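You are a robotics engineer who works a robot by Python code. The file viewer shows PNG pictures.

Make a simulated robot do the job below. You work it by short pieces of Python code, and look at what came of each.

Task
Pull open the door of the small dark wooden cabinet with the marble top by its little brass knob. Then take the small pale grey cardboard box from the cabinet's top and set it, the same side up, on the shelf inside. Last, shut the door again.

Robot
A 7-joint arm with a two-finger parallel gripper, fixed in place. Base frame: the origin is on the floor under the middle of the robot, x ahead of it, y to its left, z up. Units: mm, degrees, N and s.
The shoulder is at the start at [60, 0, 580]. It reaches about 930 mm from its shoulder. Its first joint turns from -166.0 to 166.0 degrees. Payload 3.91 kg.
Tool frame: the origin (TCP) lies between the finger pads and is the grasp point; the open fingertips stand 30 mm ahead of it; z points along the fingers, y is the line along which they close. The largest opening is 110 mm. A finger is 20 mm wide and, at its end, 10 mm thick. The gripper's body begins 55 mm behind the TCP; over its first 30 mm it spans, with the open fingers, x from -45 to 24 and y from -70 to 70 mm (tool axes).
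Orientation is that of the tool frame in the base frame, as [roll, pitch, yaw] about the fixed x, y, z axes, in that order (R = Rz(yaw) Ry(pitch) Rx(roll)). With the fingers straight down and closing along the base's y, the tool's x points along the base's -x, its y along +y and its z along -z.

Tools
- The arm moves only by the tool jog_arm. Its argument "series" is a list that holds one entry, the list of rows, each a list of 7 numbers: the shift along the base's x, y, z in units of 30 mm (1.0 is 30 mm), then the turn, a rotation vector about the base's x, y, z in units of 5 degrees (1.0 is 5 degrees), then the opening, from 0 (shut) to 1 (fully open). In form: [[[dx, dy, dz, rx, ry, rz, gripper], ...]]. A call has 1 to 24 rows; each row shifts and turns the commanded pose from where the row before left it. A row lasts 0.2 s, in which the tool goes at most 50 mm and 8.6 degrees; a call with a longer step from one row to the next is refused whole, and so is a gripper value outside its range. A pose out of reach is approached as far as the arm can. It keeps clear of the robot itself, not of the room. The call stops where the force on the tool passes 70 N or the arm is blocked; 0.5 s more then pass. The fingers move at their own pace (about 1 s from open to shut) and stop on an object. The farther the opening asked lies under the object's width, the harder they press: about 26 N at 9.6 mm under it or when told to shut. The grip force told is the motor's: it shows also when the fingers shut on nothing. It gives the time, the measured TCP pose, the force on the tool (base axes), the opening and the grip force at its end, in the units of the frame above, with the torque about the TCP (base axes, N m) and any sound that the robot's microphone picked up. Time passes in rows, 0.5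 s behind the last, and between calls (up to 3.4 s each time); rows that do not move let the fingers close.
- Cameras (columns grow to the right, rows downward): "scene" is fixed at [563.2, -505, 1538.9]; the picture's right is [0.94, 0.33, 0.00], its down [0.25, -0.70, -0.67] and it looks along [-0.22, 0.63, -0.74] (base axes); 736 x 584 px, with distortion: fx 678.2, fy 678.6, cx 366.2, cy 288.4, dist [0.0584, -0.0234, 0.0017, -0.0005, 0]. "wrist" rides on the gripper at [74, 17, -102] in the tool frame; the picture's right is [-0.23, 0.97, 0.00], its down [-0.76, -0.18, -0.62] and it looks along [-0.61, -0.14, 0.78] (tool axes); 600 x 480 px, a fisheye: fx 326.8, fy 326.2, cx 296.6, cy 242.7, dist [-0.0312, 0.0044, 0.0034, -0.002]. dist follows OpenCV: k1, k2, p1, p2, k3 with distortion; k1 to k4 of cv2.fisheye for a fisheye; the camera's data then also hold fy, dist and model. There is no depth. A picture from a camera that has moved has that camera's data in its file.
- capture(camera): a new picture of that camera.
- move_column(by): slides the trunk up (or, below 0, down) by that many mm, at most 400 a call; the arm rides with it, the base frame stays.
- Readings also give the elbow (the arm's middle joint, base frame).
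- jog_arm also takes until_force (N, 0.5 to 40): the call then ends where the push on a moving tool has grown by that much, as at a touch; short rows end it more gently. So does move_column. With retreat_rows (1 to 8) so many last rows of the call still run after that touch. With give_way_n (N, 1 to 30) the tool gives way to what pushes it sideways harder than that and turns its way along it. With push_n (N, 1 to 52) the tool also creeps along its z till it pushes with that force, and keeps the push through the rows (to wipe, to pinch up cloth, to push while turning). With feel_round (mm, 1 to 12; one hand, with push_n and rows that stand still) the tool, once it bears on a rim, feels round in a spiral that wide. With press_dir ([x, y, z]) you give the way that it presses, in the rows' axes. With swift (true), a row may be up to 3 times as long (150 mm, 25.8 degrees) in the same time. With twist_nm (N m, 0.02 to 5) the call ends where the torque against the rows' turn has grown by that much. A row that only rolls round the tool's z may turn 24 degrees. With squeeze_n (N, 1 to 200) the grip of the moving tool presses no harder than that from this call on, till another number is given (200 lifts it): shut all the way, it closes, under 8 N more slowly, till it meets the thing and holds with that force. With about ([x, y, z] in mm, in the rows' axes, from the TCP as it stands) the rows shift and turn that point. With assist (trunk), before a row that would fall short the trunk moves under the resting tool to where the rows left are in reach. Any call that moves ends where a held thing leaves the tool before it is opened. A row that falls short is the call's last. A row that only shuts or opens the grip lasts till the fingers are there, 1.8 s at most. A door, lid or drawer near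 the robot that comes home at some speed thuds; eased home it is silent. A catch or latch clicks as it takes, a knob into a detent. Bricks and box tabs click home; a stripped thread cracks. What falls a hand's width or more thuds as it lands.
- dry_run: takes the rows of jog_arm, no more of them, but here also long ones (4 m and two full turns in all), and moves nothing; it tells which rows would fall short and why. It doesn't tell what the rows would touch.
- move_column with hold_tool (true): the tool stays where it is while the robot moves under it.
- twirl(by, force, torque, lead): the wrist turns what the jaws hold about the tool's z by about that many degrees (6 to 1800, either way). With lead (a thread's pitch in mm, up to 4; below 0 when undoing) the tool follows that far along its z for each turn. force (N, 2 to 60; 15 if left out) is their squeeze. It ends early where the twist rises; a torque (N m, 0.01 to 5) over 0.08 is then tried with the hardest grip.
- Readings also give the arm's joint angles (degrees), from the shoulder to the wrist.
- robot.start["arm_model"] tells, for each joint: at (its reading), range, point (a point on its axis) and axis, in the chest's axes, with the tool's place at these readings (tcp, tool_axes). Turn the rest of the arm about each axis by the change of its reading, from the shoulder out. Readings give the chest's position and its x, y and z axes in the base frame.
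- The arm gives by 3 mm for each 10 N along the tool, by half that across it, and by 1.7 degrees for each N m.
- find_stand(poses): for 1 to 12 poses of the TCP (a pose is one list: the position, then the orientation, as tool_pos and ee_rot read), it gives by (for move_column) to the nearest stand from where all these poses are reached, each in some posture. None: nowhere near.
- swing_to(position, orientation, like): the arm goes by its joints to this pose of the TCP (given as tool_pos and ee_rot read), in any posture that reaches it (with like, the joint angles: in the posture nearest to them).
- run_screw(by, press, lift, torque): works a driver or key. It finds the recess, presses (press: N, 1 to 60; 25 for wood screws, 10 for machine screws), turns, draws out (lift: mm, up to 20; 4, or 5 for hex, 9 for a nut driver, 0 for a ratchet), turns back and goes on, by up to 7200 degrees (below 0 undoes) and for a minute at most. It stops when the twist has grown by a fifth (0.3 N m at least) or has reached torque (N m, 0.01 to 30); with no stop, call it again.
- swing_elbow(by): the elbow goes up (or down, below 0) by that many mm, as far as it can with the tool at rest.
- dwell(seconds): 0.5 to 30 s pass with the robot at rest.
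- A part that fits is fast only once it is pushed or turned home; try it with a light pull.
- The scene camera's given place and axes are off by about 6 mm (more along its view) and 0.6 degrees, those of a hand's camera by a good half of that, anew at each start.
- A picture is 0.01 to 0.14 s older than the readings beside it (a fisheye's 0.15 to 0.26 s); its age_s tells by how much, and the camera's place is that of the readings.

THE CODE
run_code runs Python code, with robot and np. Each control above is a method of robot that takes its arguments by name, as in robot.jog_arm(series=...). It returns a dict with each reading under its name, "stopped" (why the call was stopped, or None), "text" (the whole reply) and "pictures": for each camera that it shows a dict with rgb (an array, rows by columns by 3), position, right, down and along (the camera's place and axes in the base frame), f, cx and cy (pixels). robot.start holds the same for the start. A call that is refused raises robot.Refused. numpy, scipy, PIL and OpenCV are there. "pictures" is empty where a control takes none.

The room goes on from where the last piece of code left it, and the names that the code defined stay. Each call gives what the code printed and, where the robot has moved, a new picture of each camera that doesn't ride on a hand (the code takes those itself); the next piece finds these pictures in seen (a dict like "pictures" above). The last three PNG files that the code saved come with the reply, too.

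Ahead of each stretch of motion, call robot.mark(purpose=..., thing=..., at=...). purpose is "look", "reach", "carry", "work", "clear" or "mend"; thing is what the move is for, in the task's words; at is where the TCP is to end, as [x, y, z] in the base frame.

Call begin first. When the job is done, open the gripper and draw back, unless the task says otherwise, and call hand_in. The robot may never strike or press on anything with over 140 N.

Request:
begin()

```text
The code runs in /workdir/runs/start0.
clock: 0.0
tool_pos: [136.8, 384.1, 915.7]
ee_rot: [-180.0, 0.0, 179.9]
ft_force: [0.3, 0.3, 0.0]
moment: [-0.01, 0.01, 0.02]
width: 110.1
grasp_force: 0.1
joint angles: [-50.7, 9.3, 35.6, 57.9, -5.9, 114.3, 83.5]
elbow: [101.7, 82.6, 944.7]
trunk travel left (down, up): [-135.0, 55.0]
chest position: [0.5, 1.7, 579.9]
chest axes: [[1.0, 0.0004, -0.0001], [-0.0004, 1.0, -0.0029], [0.0001, 0.0029, 1.0]]
at 0 s; pictures: scene
```

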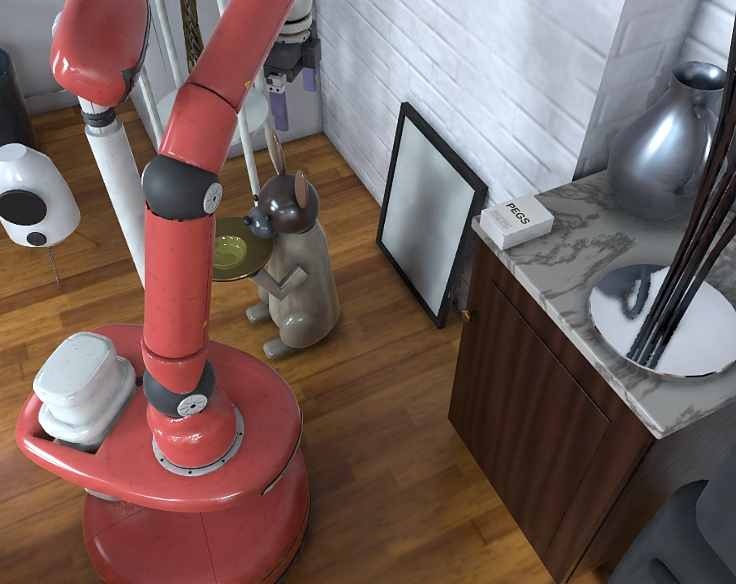

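```python
from PIL import Image
import cv2, json
s=robot.start
for k,v in s.items():
    if k!='pictures': print(k,':',v)
print(s['pictures'].keys())
for k,v in s['pictures']['scene'].items():
    if k!='rgb': print(k,v)
a=robot.capture(camera='scene'); b=robot.capture(camera='wrist')
S0=a['pictures']['scene']; W0=b['pictures']['wrist']
for k,v in W0.items():
    if k!='rgb': print(k,v)
Image.fromarray(S0['rgb']).resize((1472,1168),Image.LANCZOS).save('s0.png')
Image.fromarray(W0['rgb']).resize((1200,960),Image.LANCZOS).save('w0.png')
```

```text
stopped : None
text : clock: 0.0
tool_pos: [136.8, 384.1, 915.7]
ee_rot: [-180.0, 0.0, 179.9]
ft_force: [0.3, 0.3, 0.0]
moment: [-0.01, 0.01, 0.02]
width: 110.1
grasp_force: 0.1
joint angles: [-50.7, 9.3, 35.6, 57.9, -5.9, 114.3, 83.5]
elbow: [101.7, 82.6, 944.7]
trunk travel left (down, up): [-135.0, 55.0]
chest position: [0.5, 1.7, 579.9]
chest axes: [[1.0, 0.0004, -0.0001], [-0.0004, 1.0, -0.0029], [0.0001, 0.0029, 1.0]]
clock : 0.0
tool_pos : [136.8, 384.1, 915.7]
ee_rot : [-180.0, 0.0, 179.9]
ft_force : [0.3, 0.3, 0.0]
moment : [-0.01, 0.01, 0.02]
width : 110.1
grasp_force : 0.1
joint angles : [-50.7, 9.3, 35.6, 57.9, -5.9, 114.3, 83.5]
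elbow : [101.7, 82.6, 944.7]
trunk travel left (down, up) : [-135.0, 55.0]
chest position : [0.5, 1.7, 579.9]
chest axes : [[1.0, 0.0004, -0.0001], [-0.0004, 1.0, -0.0029], [0.0001, 0.0029, 1.0]]
arm_model : {'at': [-50.67, 9.29, 35.65, 57.86, -5.88, 114.32, 83.52], 'range': [[-164.0, 164.0], [-84.0, 118.0], [-147.0, 147.0], [2.0, 147.0], [-164.0, 164.0], [-115.0, 115.0], [-172.0, 172.0]], 'point': [[60.0, -1.2, -167.3], [59.9, -1.7, 0.2], [71.4, 12.0, 111.1], [100.4, 81.6, 365.0], [113.9, 165.4, 445.4], [138.2, 377.7, 543.3], [138.1, 378.1, 473.3]], 'axis': [[0.0001, 0.0029, -1.0], [-0.7735, 0.6338, 0.0018], [0.1023, 0.122, 0.9872], [-0.9931, 0.0699, 0.0942], [0.1031, 0.9033, 0.4165], [-0.9936, 0.1129, 0.0011], [-0.0005, 0.0053, -1.0]], 'slides': [False, False, False, False, False, False, False], 'tcp': [138.1, 378.8, 338.3], 'tool_axes': [[-1.0, 0.0001, 0.0005], [0.0001, 1.0, 0.0053], [-0.0005, 0.0053, -1.0]]}
dict_keys(['scene', 'wrist'])
position [ 563.2 -505.  1538.9]
right [0.9432 0.3322 0.    ]
down [ 0.2471 -0.7016 -0.6684]
along [-0.222   0.6304 -0.7438]
f 678.2
cx 366.2
cy 288.4
fy 678.6
dist [ 0.0584 -0.0234  0.0017 -0.0005  0.    ]
model radial
age_s 0.023
position [  62.9  401.4 1018.8]
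right [ 2.270e-01  9.739e-01 -5.000e-04]
down [ 0.7617 -0.1772  0.6233]
along [ 0.6069 -0.1418 -0.782 ]
f 326.8
cx 296.6
cy 242.7
fy 326.2
dist [-0.0312  0.0044  0.0034 -0.002 ]
model fisheye
age_s 0.194
at 0 s; pictures: s0.png, w0.png
```

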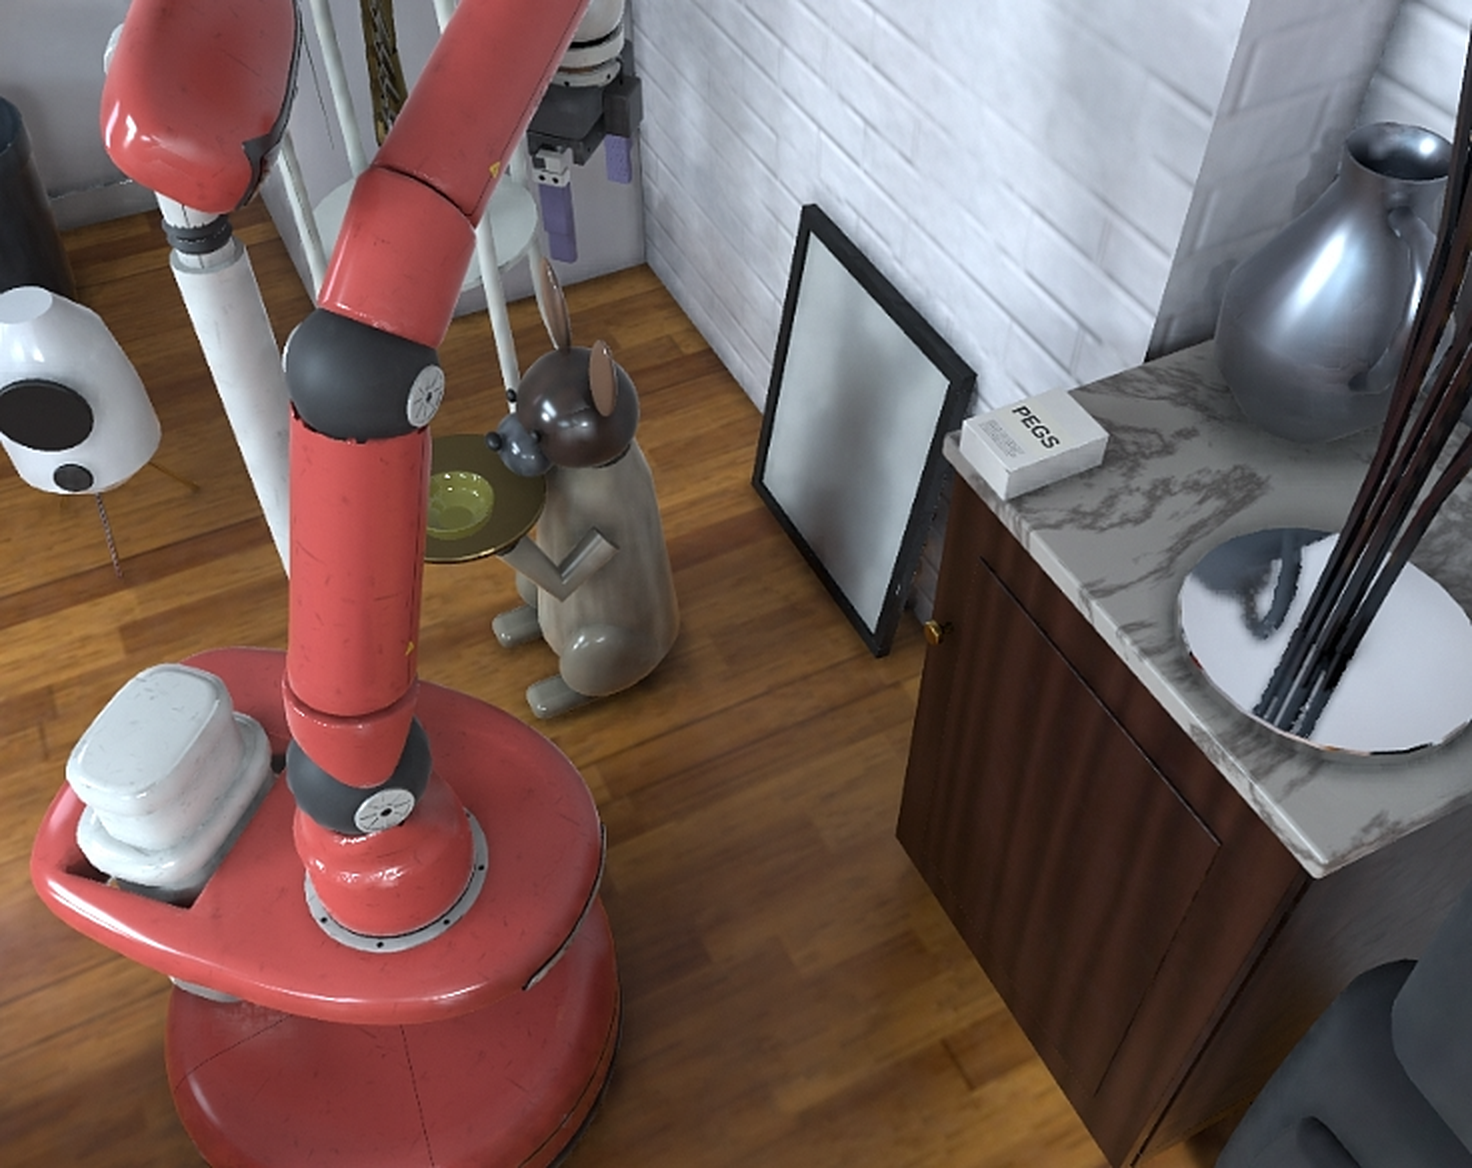

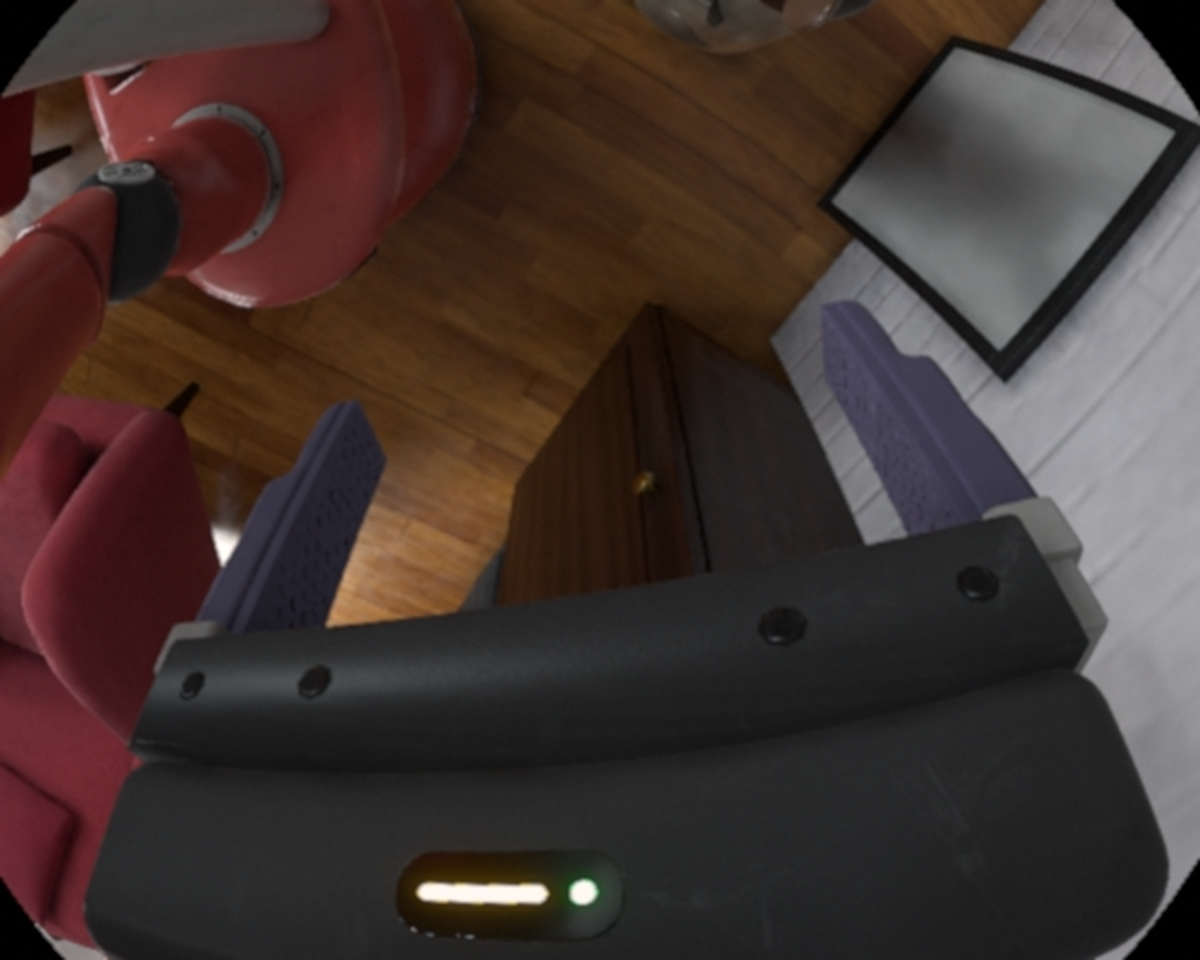

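```python
from scipy.spatial.transform import Rotation as Rot
from scipy.optimize import least_squares
from PIL import ImageDraw
np.set_printoptions(precision=2,suppress=True,linewidth=150)
def KD(c): return np.array([[c['f'],0,c['cx']],[0,c['fy'],c['cy']],[0,0,1.]]),np.array(c['dist'],float)
def CR(c): return np.array([c['right'],c['down'],c['along']],float).T
def ray(c,uv):
    K,D=KD(c); p=np.array(uv,float).reshape(1,1,2)
    n=(cv2.fisheye.undistortPoints(p,K,D) if c['model']=='fisheye' else cv2.undistortPoints(p,K,D)).ravel()
    d=CR(c)@np.array([n[0],n[1],1]); return np.array(c['position'],float),d/np.linalg.norm(d)
def proj(c,P):
    K,D=KD(c); P=np.atleast_2d(np.array(P,float)); q=(P-np.array(c['position']))@CR(c)
    if c['model']=='fisheye':
        r=np.hypot(q[:,0],q[:,1])+1e-12; th=np.arctan2(r,q[:,2]); td=th*(1+D[0]*th**2+D[1]*th**4+D[2]*th**6+D[3]*th**8)
        return np.c_[K[0,0]*td*q[:,0]/r+K[0,2],K[1,1]*td*q[:,1]/r+K[1,2]]
    return cv2.projectPoints(q,np.zeros(3),np.zeros(3),K,D)[0].reshape(-1,2)
def onz(c,uv,z,ax=2):
    o,d=ray(c,uv); return o+d*(z-o[ax])/d[ax]
def tri(*obs):
    A=np.zeros((3,3));b=np.zeros(3);rs=[ray(c,uv) for c,uv in obs]
    for o,d in rs:
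        M=np.eye(3)-np.outer(d,d);A+=M;b+=M@o
    P=np.linalg.solve(A,b); return P,[round(float(np.linalg.norm(np.cross(P-o,d))),1) for o,d in rs]
def crop(c,box,sc,name,gamma=1.0,pts=None,lines=None,step=20):
    im=c['rgb'].astype(float)/255
    im=(np.clip(im**gamma,0,1)*255).astype(np.uint8)
    x0,y0,x1,y1=box
    I=Image.fromarray(im[y0:y1,x0:x1]).resize((int((x1-x0)*sc),int((y1-y0)*sc)),Image.BICUBIC)
    d=ImageDraw.Draw(I)
    f=lambda p:((p[0]-x0+.5)*sc,(p[1]-y0+.5)*sc)
    for x in range(-(-x0//step)*step,x1,step):
        X=f((x,0))[0]; d.line([(X,0),(X,8)],fill='yellow'); d.text((X+2,8),str(x),fill='yellow')
    for y in range(-(-y0//step)*step,y1,step):
        Y=f((0,y))[1]; d.line([(0,Y),(8,Y)],fill='yellow'); d.text((10,Y-4),str(y),fill='yellow')
    if pts is not None:
        for p in pts:
            X,Y=f(p); d.ellipse([X-3,Y-3,X+3,Y+3],outline='lime')
    if lines is not None:
        for A,B in lines:
            q=proj(c,np.linspace(A,B,20)); d.line([f(p) for p in q],fill='cyan')
    I.save(name)
h=lambda u,v:((u+.5)/2-.5,(v+.5)/2-.5)
print('knob',tri((S0,h(933,632)),(W0,h(645,484))))
print('foot',tri((S0,h(897,835)),(W0,h(648,303))),onz(S0,h(897,835),0),onz(W0,h(648,303),0))
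print('foot2',onz(S0,h(1118,1167),0),onz(W0,h(515,487),0),tri((S0,h(1118,1167)),(W0,h(515,487))))
print('frame',tri((S0,h(880,657)),(W0,h(819,204))),tri((S0,h(752,484)),(W0,h(953,37))))
crop(S0,(430,170,600,340),6,'a.png',0.8)
crop(S0,(420,160,736,584),3,'b.png',0.6)
crop(W0,(220,120,460,320),5,'c.png',0.6)
```

```text
knob (array([465.31, 360.32, 513.46]), [1.1, 1.1])
foot (array([459.38, 395.2 ,  80.84]), [1.0, 1.0]) [454.42 445.96   0.  ] [492.57 394.01   0.  ]
foot2 [783.91 127.64   0.  ] [820.54  62.19  -0.  ] (array([768.07,  91.09,  78.4 ]), [5.9, 5.9])
frame (array([359.  , 697.25,  30.91]), [2.1, 2.1]) (array([ 85.31, 949.86,  55.98]), [2.9, 2.9])
at 0 s; pictures: a.png, b.png, c.png
```

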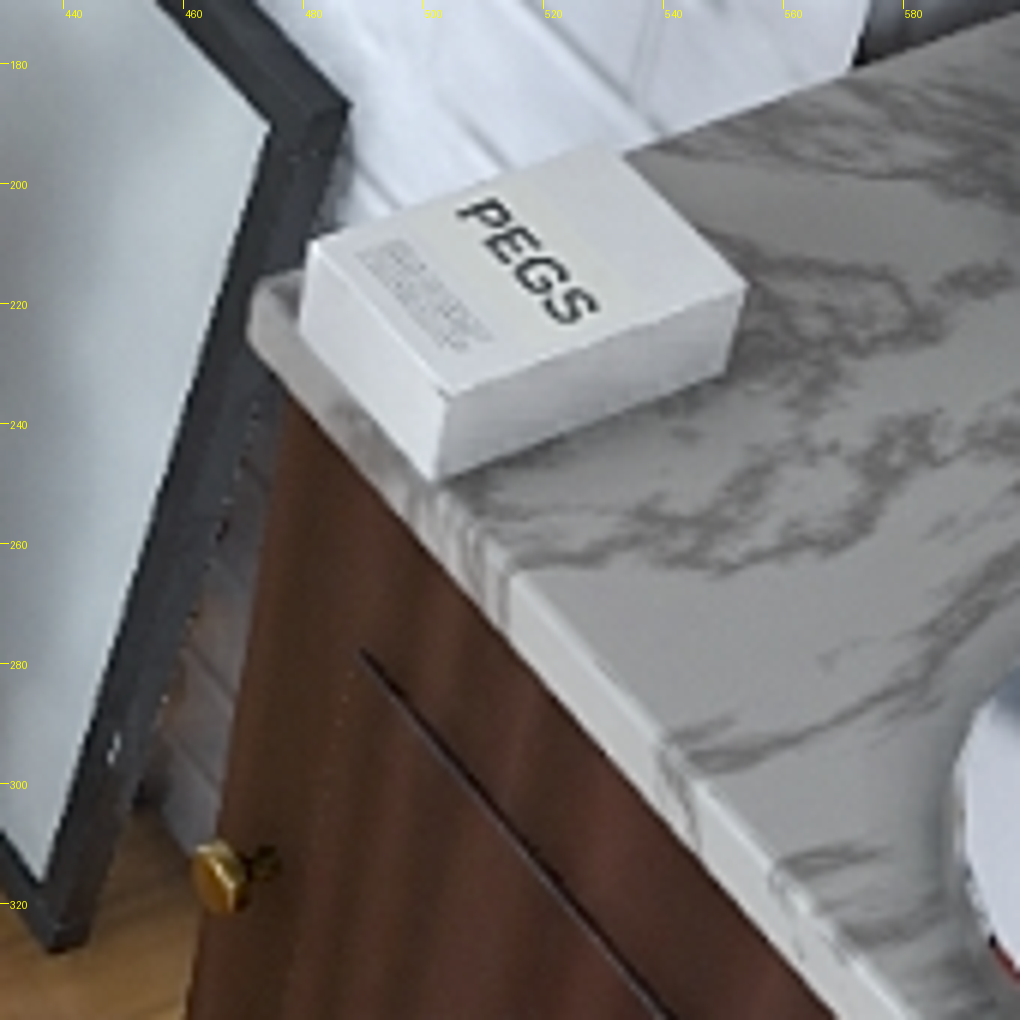

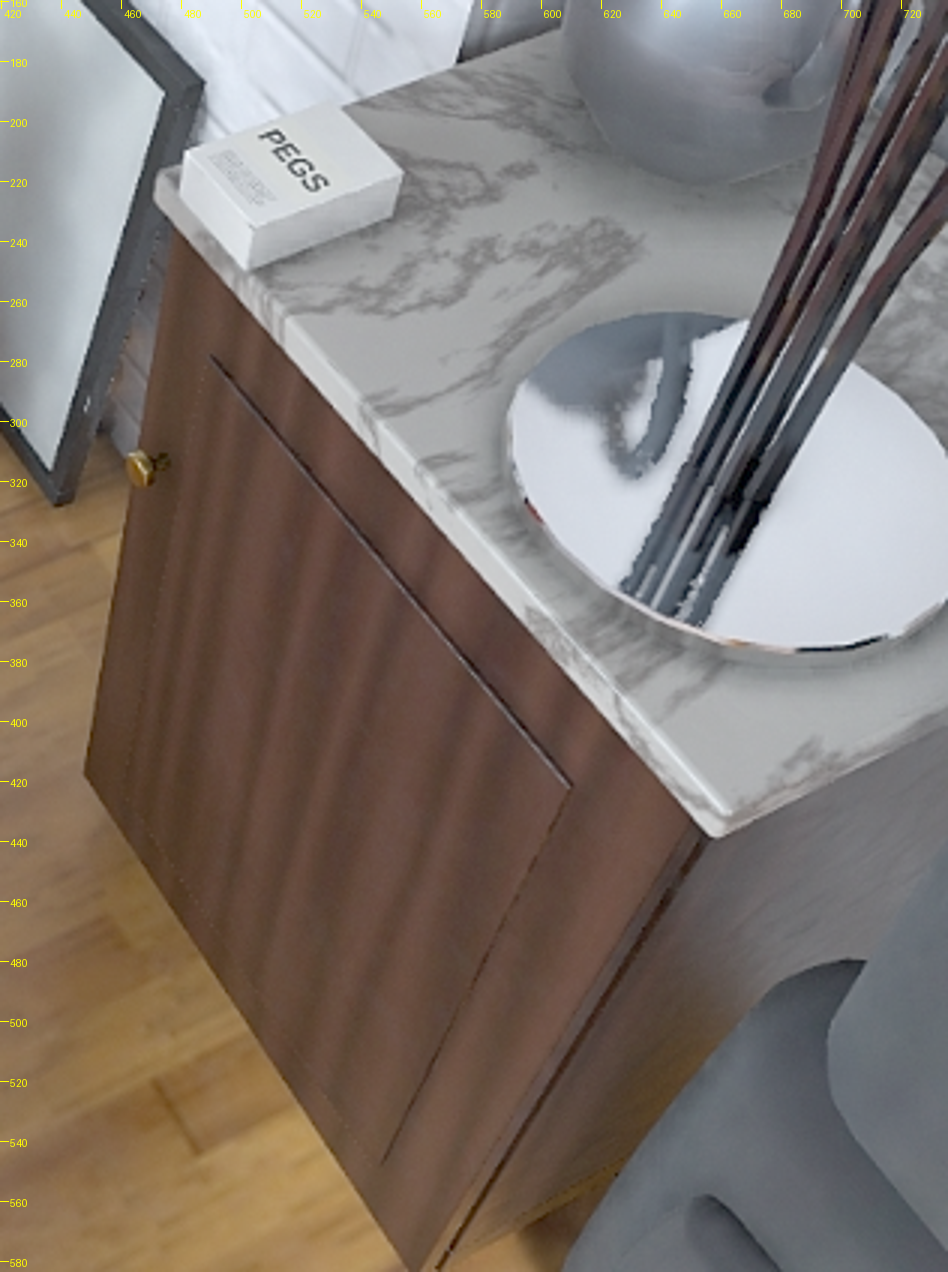

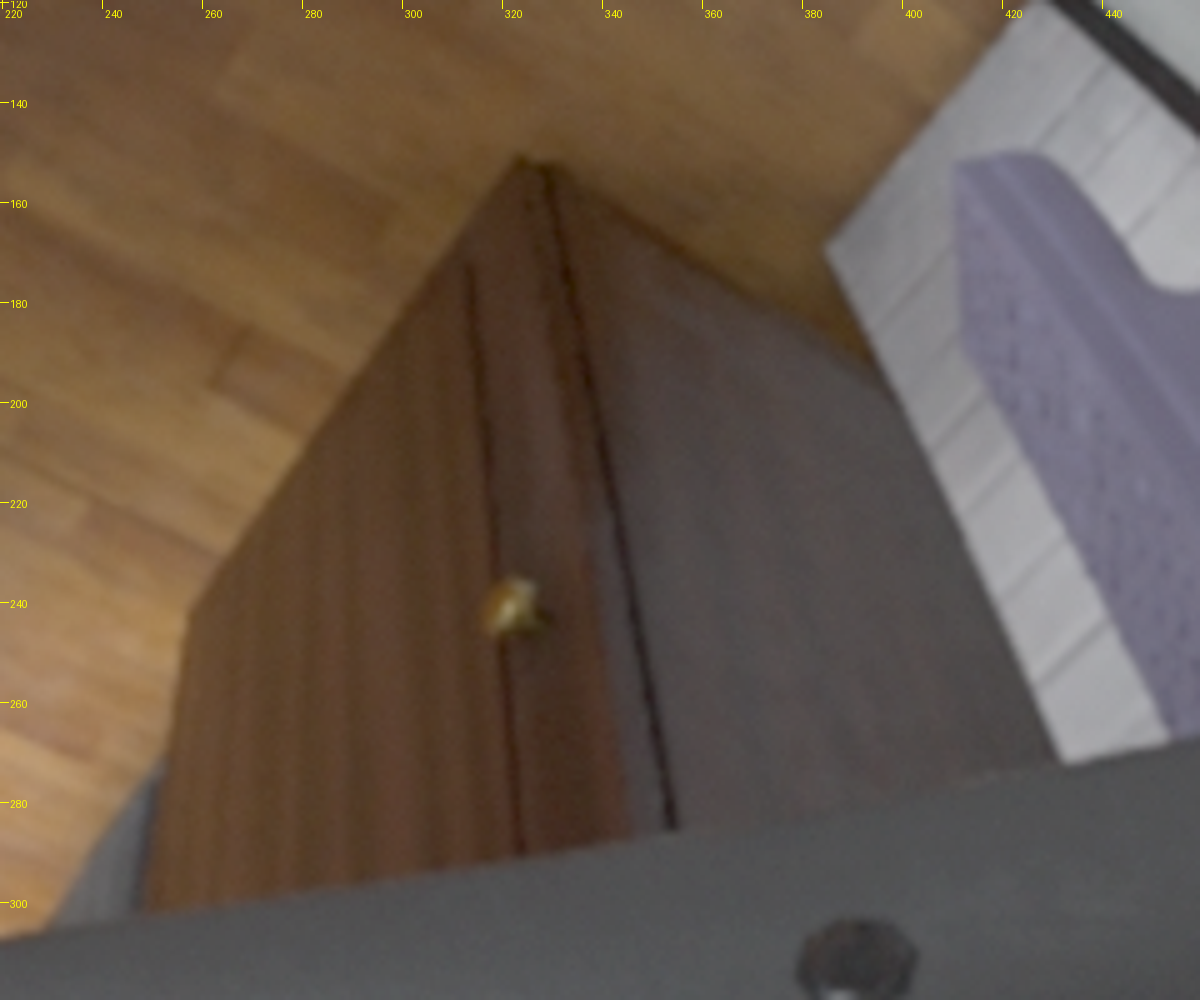

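```python
def onplane(c,uv,P,n):
    o,d=ray(c,uv); n=np.array(n,float); return o+d*((np.array(P)-o)@n)/(d@n)
for z in (700,720,740):
    A=onz(S0,(473.5,216.5),z);B=onz(S0,(661.5,432),z);C=onz(S0,(600,171),z);D=onz(S0,(735,393),z)
    print(z,A,B,np.linalg.norm(B-A),np.degrees(np.arctan2(*(B-A)[1::-1])),np.degrees(np.arctan2(*(C-A)[1::-1])),np.degrees(np.arctan2(*(D-B)[1::-1])))
A=onz(S0,(489.5,277.5),640);B=onz(S0,(610,421.5),640);print(np.degrees(np.arctan2(*(B-A)[1::-1])))
ang=np.radians(-44.3); u=np.array([np.cos(ang),np.sin(ang),0]); n=np.array([-u[1],u[0],0]); print(u,n)
P0=np.array([459.4,395.2,81])
for nm,uv in dict(topL=(473.5,216.5),topR=(661.5,432),panelTL=(489.5,277.5),panelTR=(610,421.5),panelBR=(547,547.5),knobbase=(473,313),doorBR=(558.5,583)).items():
    p=onplane(S0,uv,P0,n);print(nm,p,(p-P0)@u)
for z in (700,720):
    bb=[onz(S0,uv,z) for uv in [(479.5,224.5),(502,249.5),(550,231)]]
    print(bb,np.linalg.norm(bb[0]-bb[1]),np.linalg.norm(bb[2]-bb[1]))
    for hh in (30,33,36):
        print(hh,[onz(S0,uv,z+hh) for uv in [(481,209.5),(504,235),(553.7,217),(530,192.5)]])
AM=robot.start['arm_model']
def fk(q,chest=None,axes=None,full=False):
    chest=np.array(robot.start['chest position'] if chest is None else chest,float)
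    Ax=np.array(robot.start['chest axes'] if axes is None else axes,float).T
    R=np.eye(3);t=np.zeros(3);pts=[]
    for i in range(7):
        p=np.array(AM['point'][i]);a=np.array(AM['axis'][i]);a=a/np.linalg.norm(a)
        pts.append(chest+Ax@(R@p+t))
        Ri=Rot.from_rotvec(a*np.radians(q[i]-AM['at'][i])).as_matrix()
        t=R@(p-Ri@p)+t;R=R@Ri
    P=chest+Ax@(R@np.array(AM['tcp'])+t);Rt=Ax@R@np.array(AM['tool_axes']).T
    return (P,Rt,np.array(pts)) if full else (P,Rt)
print(fk(AM['at'],full=True))
print(fk([0]*7,full=True))
```

```text
700 [439.62 438.72 700.  ] [786.7   90.45 700.  ] 491.6803157031433 -45.09841984791835 46.18800103644 47.07089487044083
720 [442.57 416.22 720.  ] [781.37  76.26 720.  ] 479.95829124961733 -45.09841984791836 46.18800103644001 47.07089487044079
740 [445.52 393.72 740.  ] [776.04  62.06 740.  ] 468.2362667960914 -45.09841984791835 46.18800103644001 47.070894870440775
-44.57697301251771
[ 0.72 -0.7   0.  ] [0.7  0.72 0.  ]
topL [443.26 410.95 724.68] -22.5508868066236
topR [782.67  79.73 715.1 ] 451.69278998022617
panelTL [495.73 359.74 635.9 ] 50.76514911195101
panelTR [731.11 130.05 633.38] 379.6457804848243
panelBR [730.75 130.4  144.01] 379.14274402459694
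knobbase [476.14 378.86 506.19] 23.389914639738944
doorBR [770.64  91.48  88.74] 434.8765193715635
[array([454.89, 421.24, 700.  ]), array([506.53, 371.31, 700.  ]), array([577.59, 446.05, 700.  ])] 71.83259884729445 103.14003327378268
30 [array([452.33, 427.54, 730.  ]), array([504.48, 376.02, 730.  ]), array([577.34, 450.15, 730.  ]), array([526.07, 502.68, 730.  ])]
33 [array([452.74, 424.08, 733.  ]), array([504.7 , 372.75, 733.  ]), array([577.28, 446.61, 733.  ]), array([526.2 , 498.94, 733.  ])]
36 [array([453.15, 420.62, 736.  ]), array([504.91, 369.48, 736.  ]), array([577.23, 443.07, 736.  ]), array([526.34, 495.2 , 736.  ])]
[array([457.47, 399.16, 720.  ]), array([507.88, 350.41, 720.  ]), array([577.25, 423.38, 720.  ])] 70.12005625944632 100.68109816176032
30 [array([455.07, 404.48, 750.  ]), array([505.93, 354.24, 750.  ]), array([576.99, 426.54, 750.  ]), array([526.98, 477.76, 750.  ])]
33 [array([455.48, 401.03, 753.  ]), array([506.15, 350.97, 753.  ]), array([576.93, 422.99, 753.  ]), array([527.12, 474.03, 753.  ])]
36 [array([455.89, 397.57, 756.  ]), array([506.36, 347.7 , 756.  ]), array([576.88, 419.45, 756.  ]), array([527.26, 470.29, 756.  ])]
(array([138.48, 381.54, 917.09]), array([[-1., -0., -0.],
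       [-0.,  1.,  0.],
       [ 0.,  0., -1.]]), array([[  60.48,    0.04,  412.6 ],
       [  60.4 ,    0.02,  580.1 ],
       [  71.91,   14.05,  690.96],
       [ 100.9 ,   84.4 ,  944.65],
       [ 114.38,  168.44, 1024.81],
       [ 138.6 ,  381.03, 1122.09],
       [ 138.5 ,  381.23, 1052.09]]))
(array([  60.42,    0.06, 1505.18]), array([[ 1., -0.,  0.],
       [ 0.,  1., -0.],
       [-0.,  0.,  1.]]), array([[  60.48,    0.04,  412.6 ],
       [  60.42,    0.09,  580.1 ],
       [  60.43,    0.08,  692.43],
       [  98.44,    0.07,  954.55],
       [  60.47,    0.09, 1065.13],
       [  60.5 ,    0.02, 1300.17],
       [  60.48,    0.08, 1370.18]]))
at 0 s; pictures: none, as the robot has not moved
```

```python
print('mouse base',onz(S0,h(600,660),0),'head',onz(S0,h(578,405),480),'ear',onz(S0,h(545,260),620))
print('wall corner',onz(W0,(384.5,169),0))
print('chair leg',onz(W0,h(196,385),0),'arm',onz(W0,h(160,415),500))
print('grey thing',[onz(S0,(608,580),z) for z in (100,300,500)],[onz(W0,(229,305),z) for z in (100,200,300)])
print('platform front',onz(S0,h(603,850),400),onz(S0,h(520,985),400))
def Rtool(yaw,pitch,roll=0):
    y,p=np.radians([yaw,pitch])
    z=np.array([np.cos(y)*np.cos(p),np.sin(y)*np.cos(p),-np.sin(p)]); Y=np.array([-np.sin(y),np.cos(y),0]); X=np.cross(Y,z)
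    return np.c_[X,Y,z]@Rot.from_euler('z',roll,degrees=True).as_matrix()
def eul(R): return Rot.from_matrix(R).as_euler('xyz',degrees=True)
def Rof(r): return Rot.from_euler('xyz',r['ee_rot'],degrees=True).as_matrix()
def rows_from(poses,P,R):
    out=[]
    for p,r,g in poses:
        out.append([*((np.array(p)-P)/30),*(Rot.from_matrix(r@R.T).as_rotvec(degrees=True)/5),g]);P=np.array(p,float);R=r
    return [[float(x) for x in r] for r in out]
Rz=lambda a:Rot.from_euler('z',a,degrees=True).as_matrix()
knob=np.array([465.3,360.3,513.5]);H=np.array([775.,96,513.5])
cur=robot.start
for pitch in (35,45,55):
    R0=Rtool(45.7,pitch);G=knob-R0[:,2]*14
    poses=[(G-n*60,R0,.5),(G,R0,.5)]+[(H+Rz(a)@(G-H),Rz(a)@R0,0) for a in range(5,96,5)]
    r=robot.dry_run(series=[rows_from(poses,np.array(cur['tool_pos']),Rof(cur))]);print(pitch,r['text'],[k for k in r])
```

```text
mouse base [-23.89 584.14   0.  ] head [-16.67 590.01 480.  ] ear [-77.17 664.09 620.  ]
wall corner [600.51 592.7    0.  ]
chair leg [ 411.73 -515.64   -0.  ] arm [ 258.42 -138.3   500.  ]
grey thing [array([862.3 , 127.14, 100.  ]), array([820.72,  39.27, 300.  ]), array([779.15, -48.59, 500.  ])] [array([1050.11, -133.96,  100.  ]), array([942.66, -75.69, 200.  ]), array([835.22, -17.42, 300.  ])]
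platform front [222.49  89.78 400.  ] [206.59 -58.6  400.  ]
35 would fall short: row 7, 8, 16, 17, 18, 19, 20, 21 (row 7: joint 4 at its end (1 is at the shoulder); short by 36.0 mm and 5.0 degrees; no clear posture reaches the last pose from here; it does with the tool turned by [-4.0, -24.0, -17.0] degrees about the base axes; with assist the robot looks for a place from which the rows are in reach) ['stopped', 'text', 'would fall short', 'pictures']
45 would fall short: row 21 (row 21: joint 5, 6 at its end (1 is at the shoulder); short by 12.0 mm and 2.0 degrees; the last pose is in reach with the trunk moved by 50.0 mm; with assist the robot looks for a place from which the rows are in reach) ['stopped', 'text', 'would fall short', 'pictures']
55 every row is in reach ['stopped', 'text', 'every row is in reach', 'pictures']
at 0 s; pictures: scene
```

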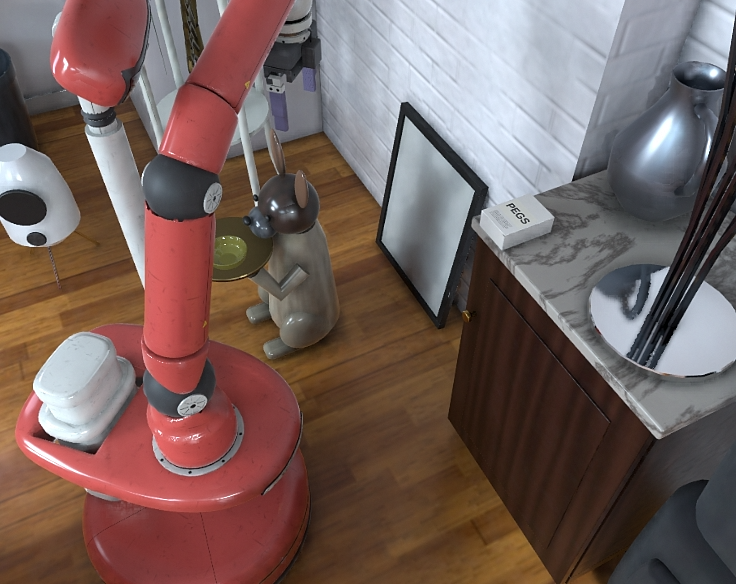

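```python
print('chair',[onz(W0,h(*p),130) for p in [(170,412),(215,560),(50,398)]],[onz(W0,h(28,590),z) for z in (300,400,500)])
RNG=np.array(AM['range'])
def swivel(pts):
    S,E,W=pts[1],pts[3],pts[5];a=(W-S)/np.linalg.norm(W-S);up=np.array([0,0,1.])-a*a[2];up/=np.linalg.norm(up);rt=np.cross(a,up)
    return np.degrees(np.arctan2((E-S)@rt,(E-S)@up))
def ik(P,R,q0,sw=None,chest=None):
    def f(q):
        p,r,pts=fk(q,chest,full=True)
        e=[*(p-P),*(Rot.from_matrix(r@R.T).as_rotvec(degrees=True)*3)]
        return np.r_[e,(swivel(pts)-sw)*.3] if sw is not None else np.r_[e,(q-q0)*.02]
    s=least_squares(f,np.clip(q0,RNG[:,0]+.01,RNG[:,1]-.01),bounds=(RNG[:,0],RNG[:,1]));return s.x,np.abs(s.fun[:6]).max()
def doorclear(pts,a,Hh=H):
    d=Rz(a)@(-u);m=Rz(a)@n;out=[]
    for A,B in [(pts[1],pts[3]),(pts[4],pts[5]),(pts[5],pts[6])]:
        X=np.linspace(A,B,30)-np.r_[Hh[:2],0];L=np.c_[X@d,X@m,X[:,2]]
        out.append(np.linalg.norm(L-np.clip(L,[0,-8,85],[438,12,700]),axis=1).min())
    return np.array(out)
print(swivel(fk(AM['at'],full=True)[2]))
for pitch in (55,62):
  for sw in (None,0,25):
    R0=Rtool(45.7,pitch);G=knob-R0[:,2]*14;q=np.array(AM['at'])
    Ps,Rs=fk(q)
    for t in np.linspace(0,1,8)[1:]:
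        q,e=ik(Ps+(G-Ps)*t,Rot.from_rotvec(Rot.from_matrix(R0@Rs.T).as_rotvec()*t).as_matrix()@Rs,q,sw)
    print('pitch',pitch,'sw',sw)
    for a in range(0,91,10):
        q,e=ik(H+Rz(a)@(G-H),Rz(a)@R0,q,sw);pts=fk(q,full=True)[2]
        if a in (0,30,60,70,80,90):print(a,q.round(),round(e,1),round(swivel(pts)),pts[3].round(),doorclear(pts,a).round())
```

```text
chair [array([ 399.36, -494.11,  130.  ]), array([ 767.52, -631.96,  130.  ]), array([ 266.32, -812.34,  130.  ])] [array([  624.92, -1159.06,   300.  ]), array([ 546.73, -941.97,  400.  ]), array([ 468.54, -724.87,  500.  ])]
9.29405451104802
pitch 55 sw None
0 [-25.  19.  18. 119. -21.   8.  14.] 0.0 6 [200.  77. 921.] [462. 145. 105.]
30 [ 68.  39.  95. 142. -31.  22. -29.] 0.0 43 [ 184. -203.  872.] [349. 145. 105.]
60 [ 85.  67.  95. 122. -34.  71. -77.] 0.0 73 [ 129. -339.  728.] [282. 145. 105.]
70 [ 81.  71.  92. 109. -36.  86. -91.] 0.0 76 [ 151. -343.  706.] [283. 145. 105.]
80 [  74.   73.   89.   92.  -40.   99. -106.] 0.0 78 [ 194. -335.  689.] [272. 128. 105.]
90 [  64.   75.   86.   72.  -46.  112. -122.] 0.0 79 [ 253. -309.  674.] [230.  94. 105.]
pitch 55 sw 0
0 [-40.  19.   0. 119.  22.   8. -26.] 0.0 0 [179. 101. 923.] [460. 145. 105.]
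30 [ -10.    3.   -0.  142.   61.   37. -117.] 0.0 0 [115.   9. 952.] [330. 145. 105.]
60 [  24.   17.   -0.  122.   29.   68. -147.] 0.0 0 [191. -58. 928.] [230. 124. 105.]
70 [  28.   25.    0.  109.   21.   77. -154.] 0.0 0 [230. -89. 904.] [224. 107. 105.]
80 [  29.   34.    0.   92.   14.   86. -160.] 0.0 0 [ 272. -118.  868.] [217.  87. 105.]
90 [  29.   45.    0.   72.    9.   97. -166.] 0.0 0 [ 317. -143.  816.] [196.  61. 105.]
pitch 55 sw 25
0 [  5.  29.  57. 119. -74.  21.  60.] 0.0 25 [264.  12. 896.] [454. 145. 105.]
30 [ 69.  23.  88. 142.  20.  20. -78.] 0.0 25 [ 150. -125.  924.] [349. 145. 105.]
60 [  73.   28.   60.  122.    7.   61. -123.] 0.0 25 [ 148. -175.  902.] [261. 142. 105.]
70 [  65.   33.   48.  109.    1.   73. -132.] 0.0 25 [ 183. -193.  879.] [250. 126. 105.]
80 [  56.   40.   40.   92.   -4.   84. -141.] 0.0 25 [ 228. -206.  847.] [236. 102. 105.]
90 [  47.   49.   33.   72.   -9.   97. -151.] 0.0 25 [ 282. -211.  799.] [204.  69. 105.]
pitch 62 sw None
0 [-23.  21.  21. 114. -16.  19.  10.] 0.0 8 [210.  79. 916.] [453. 122.  89.]
30 [ 66.  27.  92. 139. -10.  24. -45.] 0.0 29 [ 163. -136.  916.] [348. 122.  89.]
60 [ 85.  51.  88. 124. -26.  63. -86.] 0.0 55 [ 124. -286.  816.] [280. 122.  89.]
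70 [ 82.  56.  84. 112. -31.  76. -99.] 0.0 59 [ 144. -304.  786.] [281. 122.  89.]
80 [  75.   61.   81.   96.  -35.   89. -113.] 0.0 62 [ 183. -309.  757.] [273. 106.  89.]
90 [  65.   66.   77.   77.  -41.  101. -127.] 0.0 65 [ 237. -298.  727.] [242.  78.  89.]
pitch 62 sw 0
0 [-41.  20.   0. 114.   7.  18. -11.] 0.0 0 [185. 107. 919.] [452. 122.  89.]
30 [ -14.    2.   -0.  139.   48.   34. -101.] 0.0 0 [111.  12. 953.] [331. 122.  89.]
60 [  21.   13.   -0.  124.   25.   63. -143.] 0.0 0 [175. -44. 936.] [239. 110.  89.]
70 [  26.   21.    0.  112.   18.   71. -151.] 0.0 0 [215. -75. 915.] [238.  98.  89.]
80 [  28.   31.    0.   96.   12.   79. -159.] 0.0 0 [ 257. -105.  883.] [238.  83.  89.]
90 [  29.   41.    0.   77.    7.   89. -166.] 0.0 0 [ 301. -131.  838.] [224.  66.  89.]
pitch 62 sw 25
0 [  3.  30.  55. 114. -54.  28.  41.] 0.0 25 [267.  22. 894.] [444. 122.  89.]
30 [ 66.  23.  90. 139.  -1.  24. -55.] 0.0 25 [ 154. -117.  925.] [348. 122.  89.]
60 [  76.   26.   65.  124.    2.   57. -117.] 0.0 25 [ 138. -166.  909.] [264. 122.  89.]
70 [  67.   31.   53.  112.   -3.   68. -129.] 0.0 25 [ 170. -183.  890.] [259. 111.  89.]
80 [  58.   37.   43.   96.   -8.   78. -139.] 0.0 25 [ 213. -198.  861.] [252.  93.  89.]
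90 [  49.   46.   35.   77.  -12.   89. -150.] 0.0 25 [ 265. -205.  820.] [229.  69.  89.]
at 0 s; pictures: none, as the robot has not moved
```

```python
from scipy.spatial.transform import Slerp
def show(r):
    print({k:r[k] for k in ('stopped','clock','tool_pos','ee_rot','ft_force','moment','width','grasp_force','joint angles','elbow') if k in r})
    ex=[k for k in r if k not in ('stopped','clock','tool_pos','ee_rot','ft_force','moment','width','grasp_force','joint angles','elbow','text','pictures','chest axes','trunk travel left (down, up)')]
    print({k:r[k] for k in ex})
def path(wps,g0,vmax=36,wmax=7,blend=40,start=None,N=None):
    # wps: [(P,R,g)], rounded corners, eased ends
    P0_,R0_=(np.array(cur['tool_pos'],float),Rof(cur)) if start is None else start
    Ps=np.array([P0_]+[w[0] for w in wps],float);Rs=Rot.from_matrix([R0_]+[w[1] for w in wps]);gs=np.array([g0]+[w[2] for w in wps],float)
    seg=[max(np.linalg.norm(Ps[i+1]-Ps[i]),np.degrees((Rs[i+1]*Rs[i].inv()).magnitude())*vmax/wmax,1e-3) for i in range(len(wps))]
    s=np.r_[0,np.cumsum(seg)];L=s[-1];sl=Slerp(s,Rs)
    lin=lambda x:np.array([np.interp(x,s,Ps[:,k]) for k in range(3)])
    def pos(x):
        for i in range(1,len(s)-1):
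            b=min(blend,seg[i-1]/2,seg[i]/2)
            if abs(x-s[i])<b:
                t=(x-s[i]+b)/(2*b);return (1-t)**2*lin(s[i]-b)+2*t*(1-t)*Ps[i]+t*t*lin(s[i]+b)
        return lin(x)
    def prof(N): 
        i=np.arange(N);return np.minimum(1,np.minimum((i+1)/2.3,(N-i)/3.0))
    if N is None:
        N=2
        while prof(N).sum()*vmax<L:N+=1
    w=prof(N);xs=np.minimum(np.cumsum(w)/w.sum()*L,L)
    return [(pos(x),sl(x).as_matrix(),float(np.interp(x,s,gs))) for x in xs]
def rows(poses): return [rows_from(poses,np.array(cur['tool_pos'],float),Rof(cur))]
def go(poses,**kw):
    global cur
    cur=robot.jog_arm(series=rows(poses),**kw);show(cur);return cur
def dry(poses): print(len(poses),robot.dry_run(series=rows(poses))['text'])
def cap(c): return robot.capture(camera=c)['pictures'][c]
def full(c,name,gamma=.8,**k): crop(c,(0,0,c['rgb'].shape[1],c['rgb'].shape[0]),2,name,gamma,step=50,**k)
RK=Rtool(45.7,55)
p1=np.array([325,265,790.])
ps=path([(p1,RK,1.0)],1.0);dry(ps)
robot.mark(purpose='reach',thing='little brass knob',at=[float(x) for x in knob-RK[:,2]*14])
go(ps)
W1=cap('wrist');S1=cap('scene');c1=cur
full(W1,'w1.png')
```

```text
10 every row is in reach
{'stopped': None, 'clock': 3.2, 'tool_pos': [324.9, 263.1, 789.7], 'ee_rot': [179.9, 35.2, -134.2], 'ft_force': [-0.5, -0.8, 0.5], 'moment': [-0.04, 0.02, 0.02], 'width': 110.1, 'grasp_force': 0.0, 'joint angles': [-40.2, -20.1, 2.5, 114.0, 3.5, 51.0, -4.4], 'elbow': [-10.8, -57.7, 945.0]}
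{"joints allow a turn about the tool's z of": [200.0, -230.0], 'chest position': [-0.8, 0.9, 578.9]}
at 3 s; pictures: scene, w1.png
```

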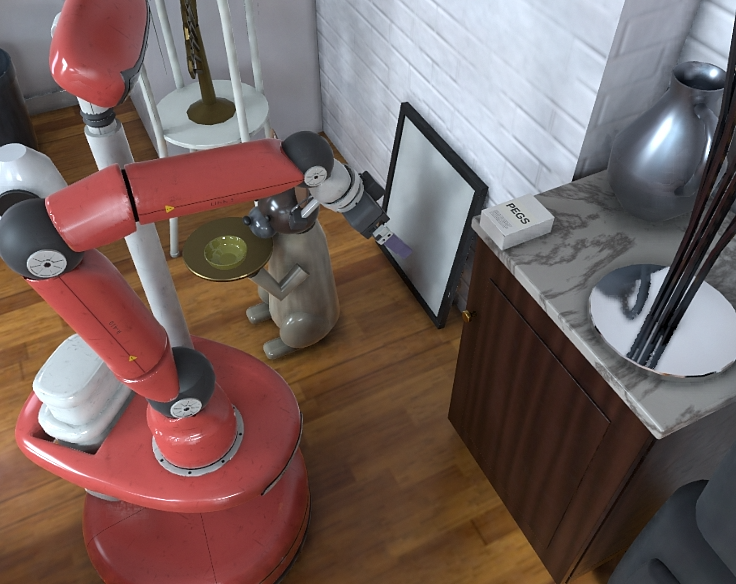

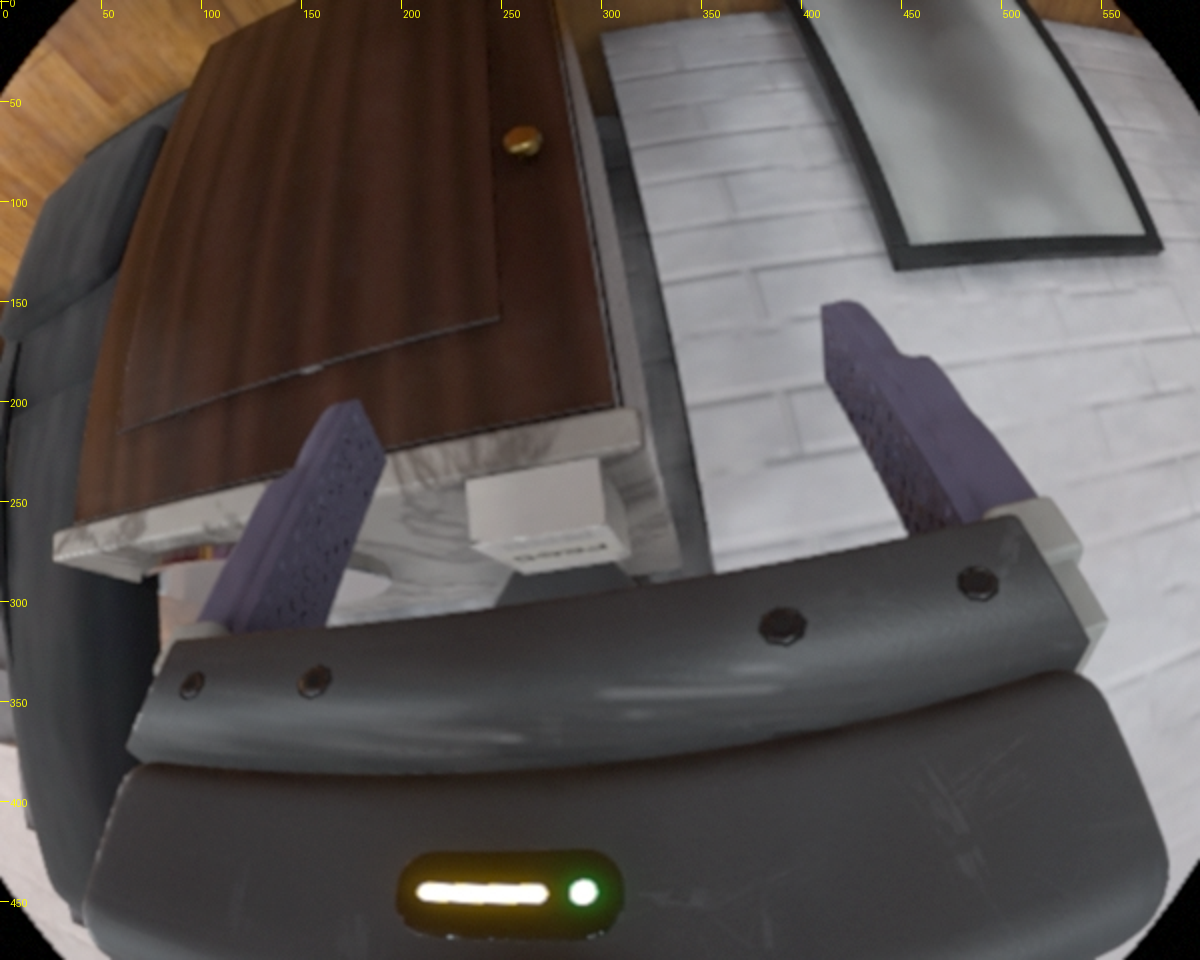

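```python
def capn(c,k=4):
    a=[cap(c) for _ in range(k)];o=dict(a[-1]);o['rgb']=np.mean([x['rgb'] for x in a],0).round().astype(np.uint8);return o
W1=capn('wrist');print(W1['position'],W1['along'])
crop(W1,(220,140,360,300),7,'a.png',.8,step=10)
crop(W1,(20,10,160,300),4,'b.png',.6,step=10)
crop(W1,(230,40,300,100),12,'c.png',.6,step=10)
print('knob',tri((S0,(466.3,315.3)),(W0,(322,241)),(W1,h(522,141))))
for nm,a,b in [('panelTL',(489.5,277.5),h(499,318)),('panelTR',(610,421.5),h(122,432)),('boxBL',(479.5,224.5),h(598,458)),('boxBR',(502,249.5),h(466,481)),('boxTL',(481,209.5),h(606,522)),('boxTR',(504,235),h(470,543)),('boxTRback',(553.7,217),h(524,573)),('boxTLback',(530,192.5),h(628,557)),('marbleR',(661.5,432),h(53,560))]:
    print(nm,tri((S0,a),(W1,b)))
```

```text
[229.2 189.2 831.2] [ 0.76  0.58 -0.29]
knob (array([465.79, 357.58, 512.04]), [4.7, 2.6, 5.8])
panelTL (array([495.74, 348.06, 639.02]), [6.3, 6.3])
panelTR (array([730.18, 128.51, 629.32]), [3.8, 3.8])
boxBL (array([460.81, 376.33, 732.15]), [6.4, 6.4])
boxBR (array([509.37, 329.13, 731.31]), [6.6, 6.6])
boxTL (array([459.81, 375.98, 765.06]), [7.5, 7.5])
boxTR (array([508.25, 328.54, 763.95]), [7.2, 7.2])
boxTRback (array([578.24, 398.13, 764.55]), [7.4, 7.4])
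boxTLback (array([530.61, 445.48, 765.58]), [8.5, 8.5])
marbleR (array([778.67,  69.18, 723.4 ]), [4.0, 4.0])
at 3 s; pictures: a.png, b.png, c.png
```

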